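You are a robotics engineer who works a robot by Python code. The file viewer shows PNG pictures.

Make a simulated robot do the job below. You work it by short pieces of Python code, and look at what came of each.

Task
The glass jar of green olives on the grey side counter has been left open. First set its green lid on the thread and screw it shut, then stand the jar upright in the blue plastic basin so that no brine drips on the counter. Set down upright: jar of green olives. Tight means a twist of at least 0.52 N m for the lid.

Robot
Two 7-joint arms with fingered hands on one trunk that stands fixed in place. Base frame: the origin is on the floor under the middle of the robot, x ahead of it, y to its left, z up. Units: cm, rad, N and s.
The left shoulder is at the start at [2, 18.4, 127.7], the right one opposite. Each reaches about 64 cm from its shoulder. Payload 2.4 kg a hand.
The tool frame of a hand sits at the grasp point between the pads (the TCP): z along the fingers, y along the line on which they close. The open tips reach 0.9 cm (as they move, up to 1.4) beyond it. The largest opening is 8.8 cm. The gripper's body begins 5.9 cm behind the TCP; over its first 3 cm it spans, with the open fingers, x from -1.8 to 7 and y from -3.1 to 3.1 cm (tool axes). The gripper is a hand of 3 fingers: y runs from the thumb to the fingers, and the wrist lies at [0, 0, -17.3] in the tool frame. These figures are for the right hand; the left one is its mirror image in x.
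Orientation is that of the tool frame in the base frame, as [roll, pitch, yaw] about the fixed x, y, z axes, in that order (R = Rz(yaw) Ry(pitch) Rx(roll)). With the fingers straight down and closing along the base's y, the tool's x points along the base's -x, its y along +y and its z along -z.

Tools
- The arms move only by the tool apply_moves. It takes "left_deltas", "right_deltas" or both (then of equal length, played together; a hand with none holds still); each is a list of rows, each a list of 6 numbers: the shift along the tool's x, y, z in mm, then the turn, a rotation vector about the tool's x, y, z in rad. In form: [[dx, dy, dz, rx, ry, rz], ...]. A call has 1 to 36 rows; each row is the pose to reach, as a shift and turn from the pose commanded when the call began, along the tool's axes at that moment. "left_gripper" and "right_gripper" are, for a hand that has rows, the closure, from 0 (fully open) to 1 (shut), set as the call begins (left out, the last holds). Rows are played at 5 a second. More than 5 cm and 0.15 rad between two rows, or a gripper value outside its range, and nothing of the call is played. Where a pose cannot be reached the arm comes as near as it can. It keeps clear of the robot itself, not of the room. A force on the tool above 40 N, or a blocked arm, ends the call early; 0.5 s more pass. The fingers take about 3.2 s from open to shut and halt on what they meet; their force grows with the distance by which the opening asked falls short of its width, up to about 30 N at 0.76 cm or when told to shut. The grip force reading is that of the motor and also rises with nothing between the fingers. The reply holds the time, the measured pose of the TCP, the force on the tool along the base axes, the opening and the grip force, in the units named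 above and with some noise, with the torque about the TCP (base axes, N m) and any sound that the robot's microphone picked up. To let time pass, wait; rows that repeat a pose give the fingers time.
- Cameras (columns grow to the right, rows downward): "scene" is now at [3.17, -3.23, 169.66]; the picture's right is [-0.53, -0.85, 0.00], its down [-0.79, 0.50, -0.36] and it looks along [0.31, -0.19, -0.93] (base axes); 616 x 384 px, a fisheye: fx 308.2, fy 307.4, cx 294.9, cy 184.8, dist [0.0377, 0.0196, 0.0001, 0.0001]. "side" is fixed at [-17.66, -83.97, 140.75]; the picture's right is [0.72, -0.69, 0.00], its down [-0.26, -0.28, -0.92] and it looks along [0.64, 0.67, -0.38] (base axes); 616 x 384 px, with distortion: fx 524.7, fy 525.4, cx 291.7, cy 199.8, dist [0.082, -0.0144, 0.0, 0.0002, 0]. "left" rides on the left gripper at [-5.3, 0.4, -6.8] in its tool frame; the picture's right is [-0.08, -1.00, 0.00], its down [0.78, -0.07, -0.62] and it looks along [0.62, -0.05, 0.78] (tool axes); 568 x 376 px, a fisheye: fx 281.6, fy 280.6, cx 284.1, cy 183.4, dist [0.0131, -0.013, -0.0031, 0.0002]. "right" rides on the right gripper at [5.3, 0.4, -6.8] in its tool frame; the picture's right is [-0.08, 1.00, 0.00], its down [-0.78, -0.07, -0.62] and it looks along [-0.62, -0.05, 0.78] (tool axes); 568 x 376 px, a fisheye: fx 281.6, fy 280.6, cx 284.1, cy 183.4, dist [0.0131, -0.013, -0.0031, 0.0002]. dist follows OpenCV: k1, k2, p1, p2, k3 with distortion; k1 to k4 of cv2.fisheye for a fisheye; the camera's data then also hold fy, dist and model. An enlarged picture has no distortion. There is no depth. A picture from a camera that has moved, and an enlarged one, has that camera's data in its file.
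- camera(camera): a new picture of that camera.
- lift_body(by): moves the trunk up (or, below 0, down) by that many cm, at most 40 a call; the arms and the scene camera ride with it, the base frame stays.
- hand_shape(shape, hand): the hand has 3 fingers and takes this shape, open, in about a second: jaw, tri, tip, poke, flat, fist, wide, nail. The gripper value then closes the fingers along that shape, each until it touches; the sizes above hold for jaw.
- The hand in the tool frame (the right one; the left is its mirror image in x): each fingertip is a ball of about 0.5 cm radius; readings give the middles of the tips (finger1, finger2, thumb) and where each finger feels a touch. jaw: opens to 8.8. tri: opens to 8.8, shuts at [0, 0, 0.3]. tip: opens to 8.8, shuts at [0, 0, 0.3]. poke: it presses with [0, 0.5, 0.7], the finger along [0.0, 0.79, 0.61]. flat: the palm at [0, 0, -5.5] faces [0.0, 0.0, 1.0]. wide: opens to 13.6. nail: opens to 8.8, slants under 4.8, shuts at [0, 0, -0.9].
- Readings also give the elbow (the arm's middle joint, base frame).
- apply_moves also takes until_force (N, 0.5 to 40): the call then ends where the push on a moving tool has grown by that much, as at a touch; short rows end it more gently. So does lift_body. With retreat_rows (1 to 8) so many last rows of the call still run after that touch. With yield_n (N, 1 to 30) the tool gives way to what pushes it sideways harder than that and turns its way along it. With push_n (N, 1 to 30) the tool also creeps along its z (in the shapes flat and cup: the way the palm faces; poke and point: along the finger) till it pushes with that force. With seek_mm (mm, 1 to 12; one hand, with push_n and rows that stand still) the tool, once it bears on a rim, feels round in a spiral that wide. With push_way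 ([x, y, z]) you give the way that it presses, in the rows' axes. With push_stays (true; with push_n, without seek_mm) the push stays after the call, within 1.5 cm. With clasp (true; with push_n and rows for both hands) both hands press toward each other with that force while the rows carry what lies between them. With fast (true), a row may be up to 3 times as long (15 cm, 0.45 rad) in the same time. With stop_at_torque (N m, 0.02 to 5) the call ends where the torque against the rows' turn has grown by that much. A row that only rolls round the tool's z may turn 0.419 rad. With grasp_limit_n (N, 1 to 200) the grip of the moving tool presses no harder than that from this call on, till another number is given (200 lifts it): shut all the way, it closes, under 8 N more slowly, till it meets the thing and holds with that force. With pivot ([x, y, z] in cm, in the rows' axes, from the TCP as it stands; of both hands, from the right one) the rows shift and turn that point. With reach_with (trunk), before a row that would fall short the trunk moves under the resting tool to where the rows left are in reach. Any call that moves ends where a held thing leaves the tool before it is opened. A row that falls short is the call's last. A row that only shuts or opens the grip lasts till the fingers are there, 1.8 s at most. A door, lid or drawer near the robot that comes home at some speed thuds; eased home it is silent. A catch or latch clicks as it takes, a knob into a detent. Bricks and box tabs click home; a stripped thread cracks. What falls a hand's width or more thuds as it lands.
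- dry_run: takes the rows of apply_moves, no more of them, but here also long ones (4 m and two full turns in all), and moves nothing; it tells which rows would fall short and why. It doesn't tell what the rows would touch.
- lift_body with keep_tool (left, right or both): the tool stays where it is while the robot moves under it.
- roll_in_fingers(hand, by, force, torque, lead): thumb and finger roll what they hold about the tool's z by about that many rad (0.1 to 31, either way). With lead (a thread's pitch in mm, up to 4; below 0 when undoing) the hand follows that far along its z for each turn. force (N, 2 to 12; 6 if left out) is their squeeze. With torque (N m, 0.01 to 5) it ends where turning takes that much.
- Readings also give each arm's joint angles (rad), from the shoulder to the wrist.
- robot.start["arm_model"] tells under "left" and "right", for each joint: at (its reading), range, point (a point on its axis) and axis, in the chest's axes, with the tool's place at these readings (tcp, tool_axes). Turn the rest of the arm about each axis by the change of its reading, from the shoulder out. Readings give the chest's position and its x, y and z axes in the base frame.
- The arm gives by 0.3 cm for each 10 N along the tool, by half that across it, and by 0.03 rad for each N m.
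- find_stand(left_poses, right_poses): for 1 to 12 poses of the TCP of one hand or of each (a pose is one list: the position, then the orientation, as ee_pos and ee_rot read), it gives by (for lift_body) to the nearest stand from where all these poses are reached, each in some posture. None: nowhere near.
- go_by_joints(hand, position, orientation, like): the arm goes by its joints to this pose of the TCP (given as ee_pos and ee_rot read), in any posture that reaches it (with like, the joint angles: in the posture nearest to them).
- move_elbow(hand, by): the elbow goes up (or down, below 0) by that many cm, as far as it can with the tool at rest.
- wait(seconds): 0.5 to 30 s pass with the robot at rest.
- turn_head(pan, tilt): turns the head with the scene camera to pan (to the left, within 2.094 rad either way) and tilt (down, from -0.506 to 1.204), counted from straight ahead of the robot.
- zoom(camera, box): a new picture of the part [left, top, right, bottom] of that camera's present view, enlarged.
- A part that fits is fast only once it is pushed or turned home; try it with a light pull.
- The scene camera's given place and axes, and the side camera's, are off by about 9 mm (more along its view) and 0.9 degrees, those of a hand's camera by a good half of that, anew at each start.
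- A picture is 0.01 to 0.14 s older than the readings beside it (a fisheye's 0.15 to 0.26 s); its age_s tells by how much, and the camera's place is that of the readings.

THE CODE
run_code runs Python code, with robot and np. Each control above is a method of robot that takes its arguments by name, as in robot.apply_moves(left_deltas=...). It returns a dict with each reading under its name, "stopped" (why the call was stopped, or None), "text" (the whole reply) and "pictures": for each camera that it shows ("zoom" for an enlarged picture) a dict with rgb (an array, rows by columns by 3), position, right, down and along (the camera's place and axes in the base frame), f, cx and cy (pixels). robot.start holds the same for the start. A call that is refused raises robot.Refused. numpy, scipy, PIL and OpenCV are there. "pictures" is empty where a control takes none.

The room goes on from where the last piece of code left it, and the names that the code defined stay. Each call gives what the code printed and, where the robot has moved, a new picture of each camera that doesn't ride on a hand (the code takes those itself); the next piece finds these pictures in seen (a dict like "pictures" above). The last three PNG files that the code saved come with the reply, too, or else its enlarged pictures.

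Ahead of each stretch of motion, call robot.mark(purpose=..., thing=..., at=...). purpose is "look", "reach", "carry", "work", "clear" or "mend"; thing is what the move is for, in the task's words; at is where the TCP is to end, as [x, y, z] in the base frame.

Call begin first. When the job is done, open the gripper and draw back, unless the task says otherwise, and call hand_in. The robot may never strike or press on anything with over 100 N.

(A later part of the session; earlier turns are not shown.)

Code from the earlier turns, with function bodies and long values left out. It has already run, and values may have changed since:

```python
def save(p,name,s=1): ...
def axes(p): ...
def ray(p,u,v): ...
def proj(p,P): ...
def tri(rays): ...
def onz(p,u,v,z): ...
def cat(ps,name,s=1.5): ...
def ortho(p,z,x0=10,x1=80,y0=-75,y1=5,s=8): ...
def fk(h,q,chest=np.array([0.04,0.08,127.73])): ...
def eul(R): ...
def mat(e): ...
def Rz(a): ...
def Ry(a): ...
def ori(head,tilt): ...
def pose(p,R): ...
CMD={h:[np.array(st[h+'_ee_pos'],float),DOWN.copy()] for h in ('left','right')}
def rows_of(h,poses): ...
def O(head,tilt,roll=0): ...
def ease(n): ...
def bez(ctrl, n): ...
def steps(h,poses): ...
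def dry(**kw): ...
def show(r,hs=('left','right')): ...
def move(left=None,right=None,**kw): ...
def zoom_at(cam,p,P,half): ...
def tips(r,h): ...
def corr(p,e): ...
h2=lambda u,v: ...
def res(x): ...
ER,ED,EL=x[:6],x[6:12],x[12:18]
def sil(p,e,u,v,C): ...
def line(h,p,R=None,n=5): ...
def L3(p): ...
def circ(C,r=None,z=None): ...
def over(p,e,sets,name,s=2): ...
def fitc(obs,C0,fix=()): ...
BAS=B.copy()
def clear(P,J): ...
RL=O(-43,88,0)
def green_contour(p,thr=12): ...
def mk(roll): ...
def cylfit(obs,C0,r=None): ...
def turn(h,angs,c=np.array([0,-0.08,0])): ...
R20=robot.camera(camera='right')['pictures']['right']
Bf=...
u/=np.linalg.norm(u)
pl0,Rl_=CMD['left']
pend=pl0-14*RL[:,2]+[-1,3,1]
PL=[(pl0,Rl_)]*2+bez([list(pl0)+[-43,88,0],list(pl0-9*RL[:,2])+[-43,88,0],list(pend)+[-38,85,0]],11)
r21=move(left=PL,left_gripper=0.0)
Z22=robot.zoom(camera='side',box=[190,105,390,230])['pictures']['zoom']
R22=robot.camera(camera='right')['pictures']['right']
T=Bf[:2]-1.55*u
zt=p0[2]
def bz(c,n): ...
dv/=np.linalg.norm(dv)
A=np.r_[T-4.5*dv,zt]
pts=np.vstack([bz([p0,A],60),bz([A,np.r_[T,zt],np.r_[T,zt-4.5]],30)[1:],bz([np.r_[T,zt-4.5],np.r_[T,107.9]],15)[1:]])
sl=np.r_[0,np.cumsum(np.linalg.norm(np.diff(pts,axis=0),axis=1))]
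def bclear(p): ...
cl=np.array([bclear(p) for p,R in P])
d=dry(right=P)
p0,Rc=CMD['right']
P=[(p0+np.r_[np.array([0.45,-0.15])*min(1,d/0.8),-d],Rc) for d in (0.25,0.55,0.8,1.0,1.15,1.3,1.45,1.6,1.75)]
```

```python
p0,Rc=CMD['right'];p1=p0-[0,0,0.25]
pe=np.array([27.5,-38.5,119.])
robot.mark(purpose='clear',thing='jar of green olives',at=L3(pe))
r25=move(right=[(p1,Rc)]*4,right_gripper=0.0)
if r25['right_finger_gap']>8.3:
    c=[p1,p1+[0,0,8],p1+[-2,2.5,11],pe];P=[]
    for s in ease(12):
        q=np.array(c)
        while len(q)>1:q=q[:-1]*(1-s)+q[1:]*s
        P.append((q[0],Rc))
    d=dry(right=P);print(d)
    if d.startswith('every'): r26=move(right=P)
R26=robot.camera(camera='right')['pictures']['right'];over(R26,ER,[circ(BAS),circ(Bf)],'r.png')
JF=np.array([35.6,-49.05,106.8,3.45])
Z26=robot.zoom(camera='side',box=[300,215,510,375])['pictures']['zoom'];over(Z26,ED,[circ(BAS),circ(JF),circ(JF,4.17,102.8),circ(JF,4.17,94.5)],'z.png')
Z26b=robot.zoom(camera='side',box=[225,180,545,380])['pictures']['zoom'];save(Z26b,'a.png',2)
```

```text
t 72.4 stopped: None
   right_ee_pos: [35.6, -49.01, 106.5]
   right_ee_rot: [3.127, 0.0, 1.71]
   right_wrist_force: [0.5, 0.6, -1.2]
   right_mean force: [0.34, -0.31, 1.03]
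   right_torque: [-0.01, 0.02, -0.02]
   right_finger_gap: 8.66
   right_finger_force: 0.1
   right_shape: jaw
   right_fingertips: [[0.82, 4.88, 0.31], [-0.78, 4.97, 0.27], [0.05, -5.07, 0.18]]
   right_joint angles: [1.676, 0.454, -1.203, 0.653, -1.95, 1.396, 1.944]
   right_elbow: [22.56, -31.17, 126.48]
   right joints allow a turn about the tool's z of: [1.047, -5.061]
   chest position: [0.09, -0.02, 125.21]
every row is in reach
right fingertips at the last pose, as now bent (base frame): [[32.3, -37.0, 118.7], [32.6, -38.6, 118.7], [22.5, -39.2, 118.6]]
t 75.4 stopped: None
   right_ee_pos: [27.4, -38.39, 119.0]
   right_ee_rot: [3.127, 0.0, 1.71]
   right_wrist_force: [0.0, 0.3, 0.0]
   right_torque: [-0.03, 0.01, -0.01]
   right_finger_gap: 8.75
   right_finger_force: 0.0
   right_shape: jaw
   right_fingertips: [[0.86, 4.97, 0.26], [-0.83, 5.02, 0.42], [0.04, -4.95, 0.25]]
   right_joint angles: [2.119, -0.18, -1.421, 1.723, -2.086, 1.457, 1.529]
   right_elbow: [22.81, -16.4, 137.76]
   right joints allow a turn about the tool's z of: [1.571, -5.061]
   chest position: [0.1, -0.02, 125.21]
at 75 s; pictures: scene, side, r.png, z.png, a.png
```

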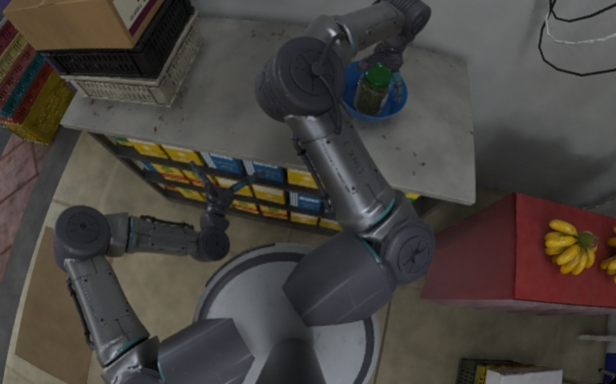

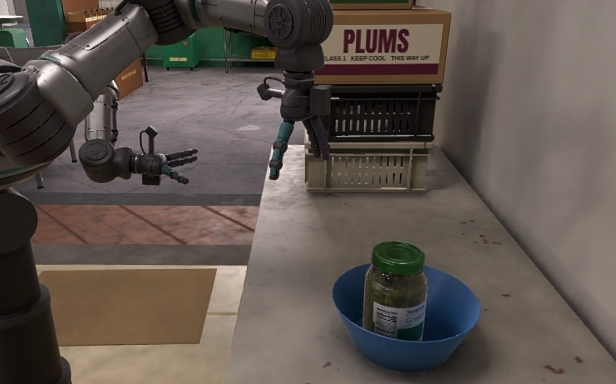

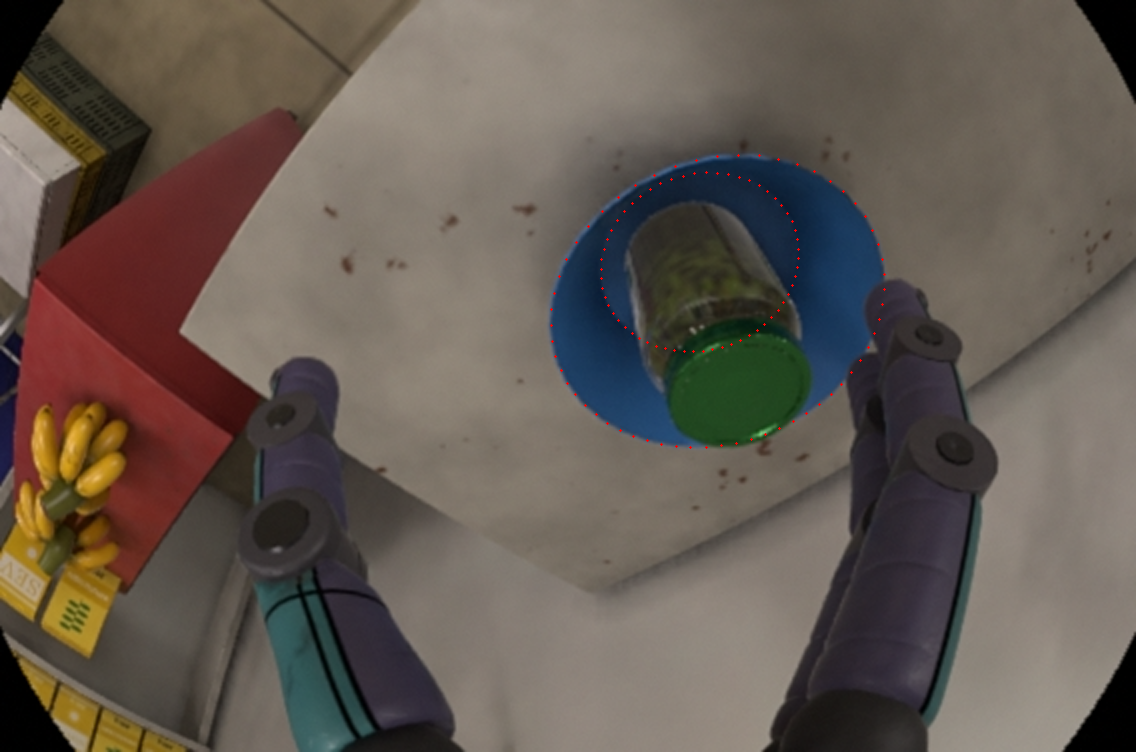

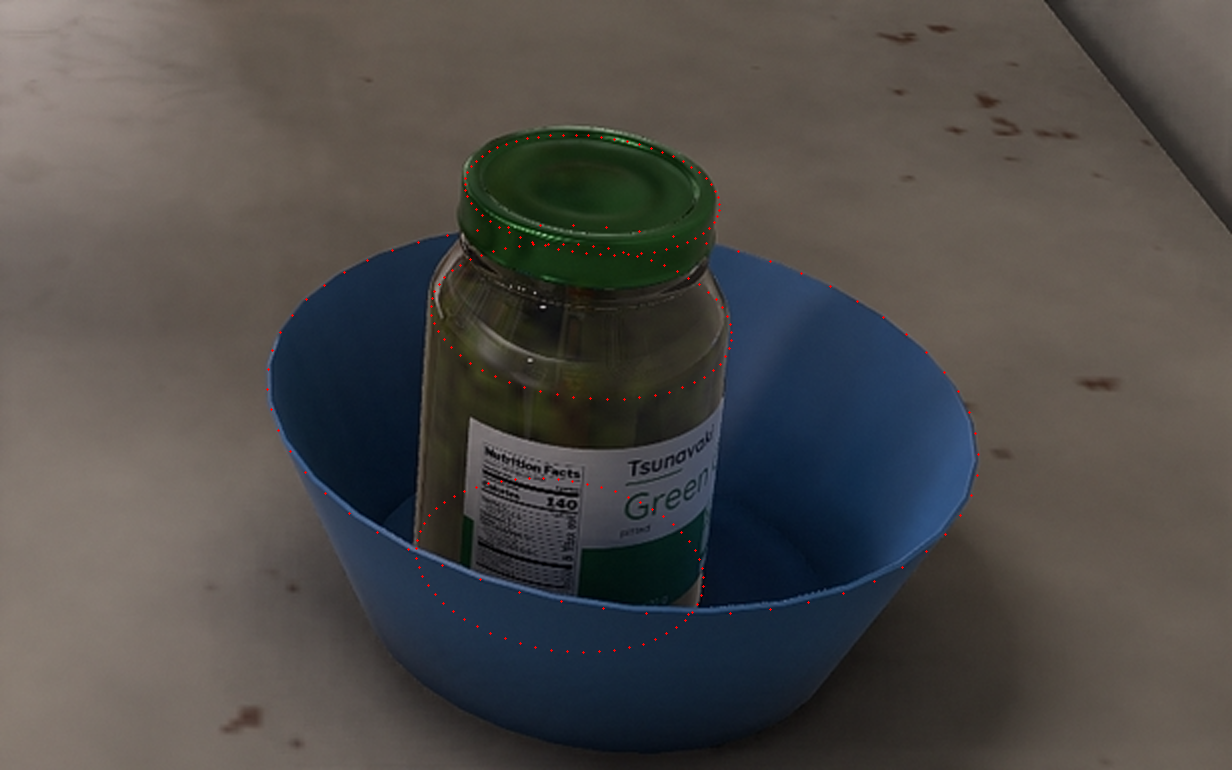

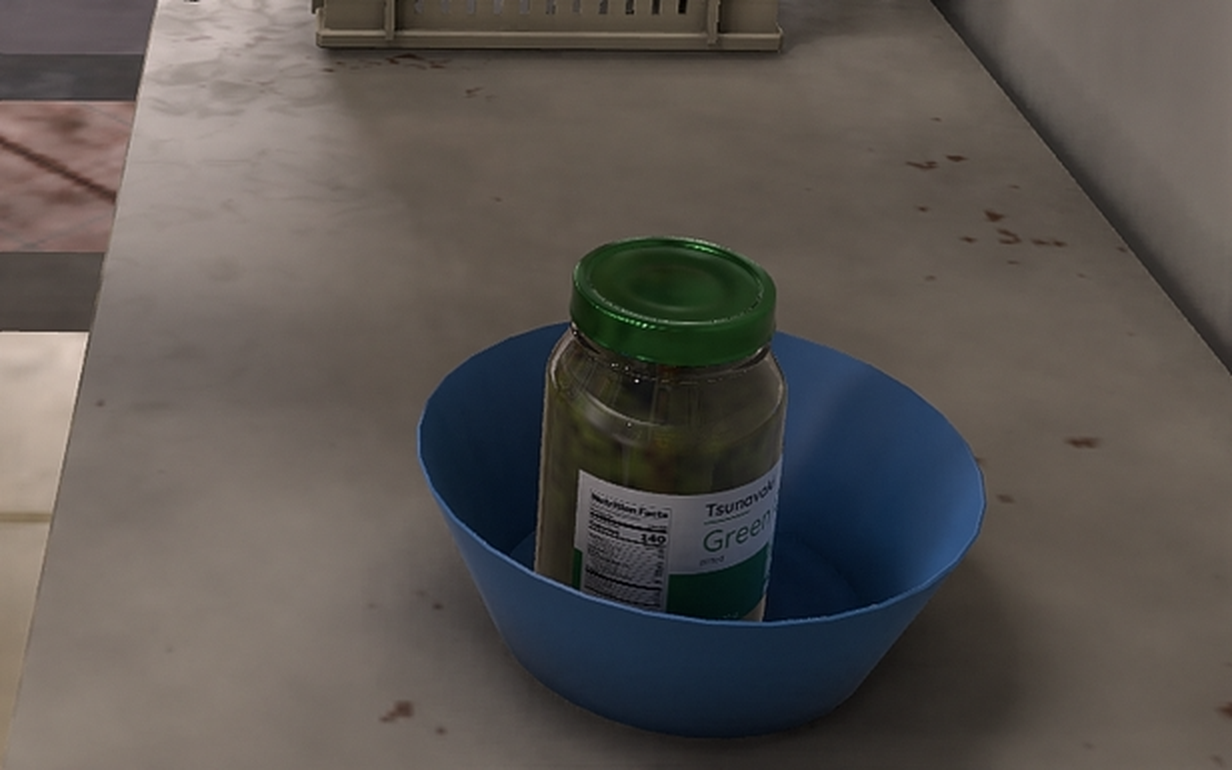

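Request:
hand_in()

```text
Handed in.
```

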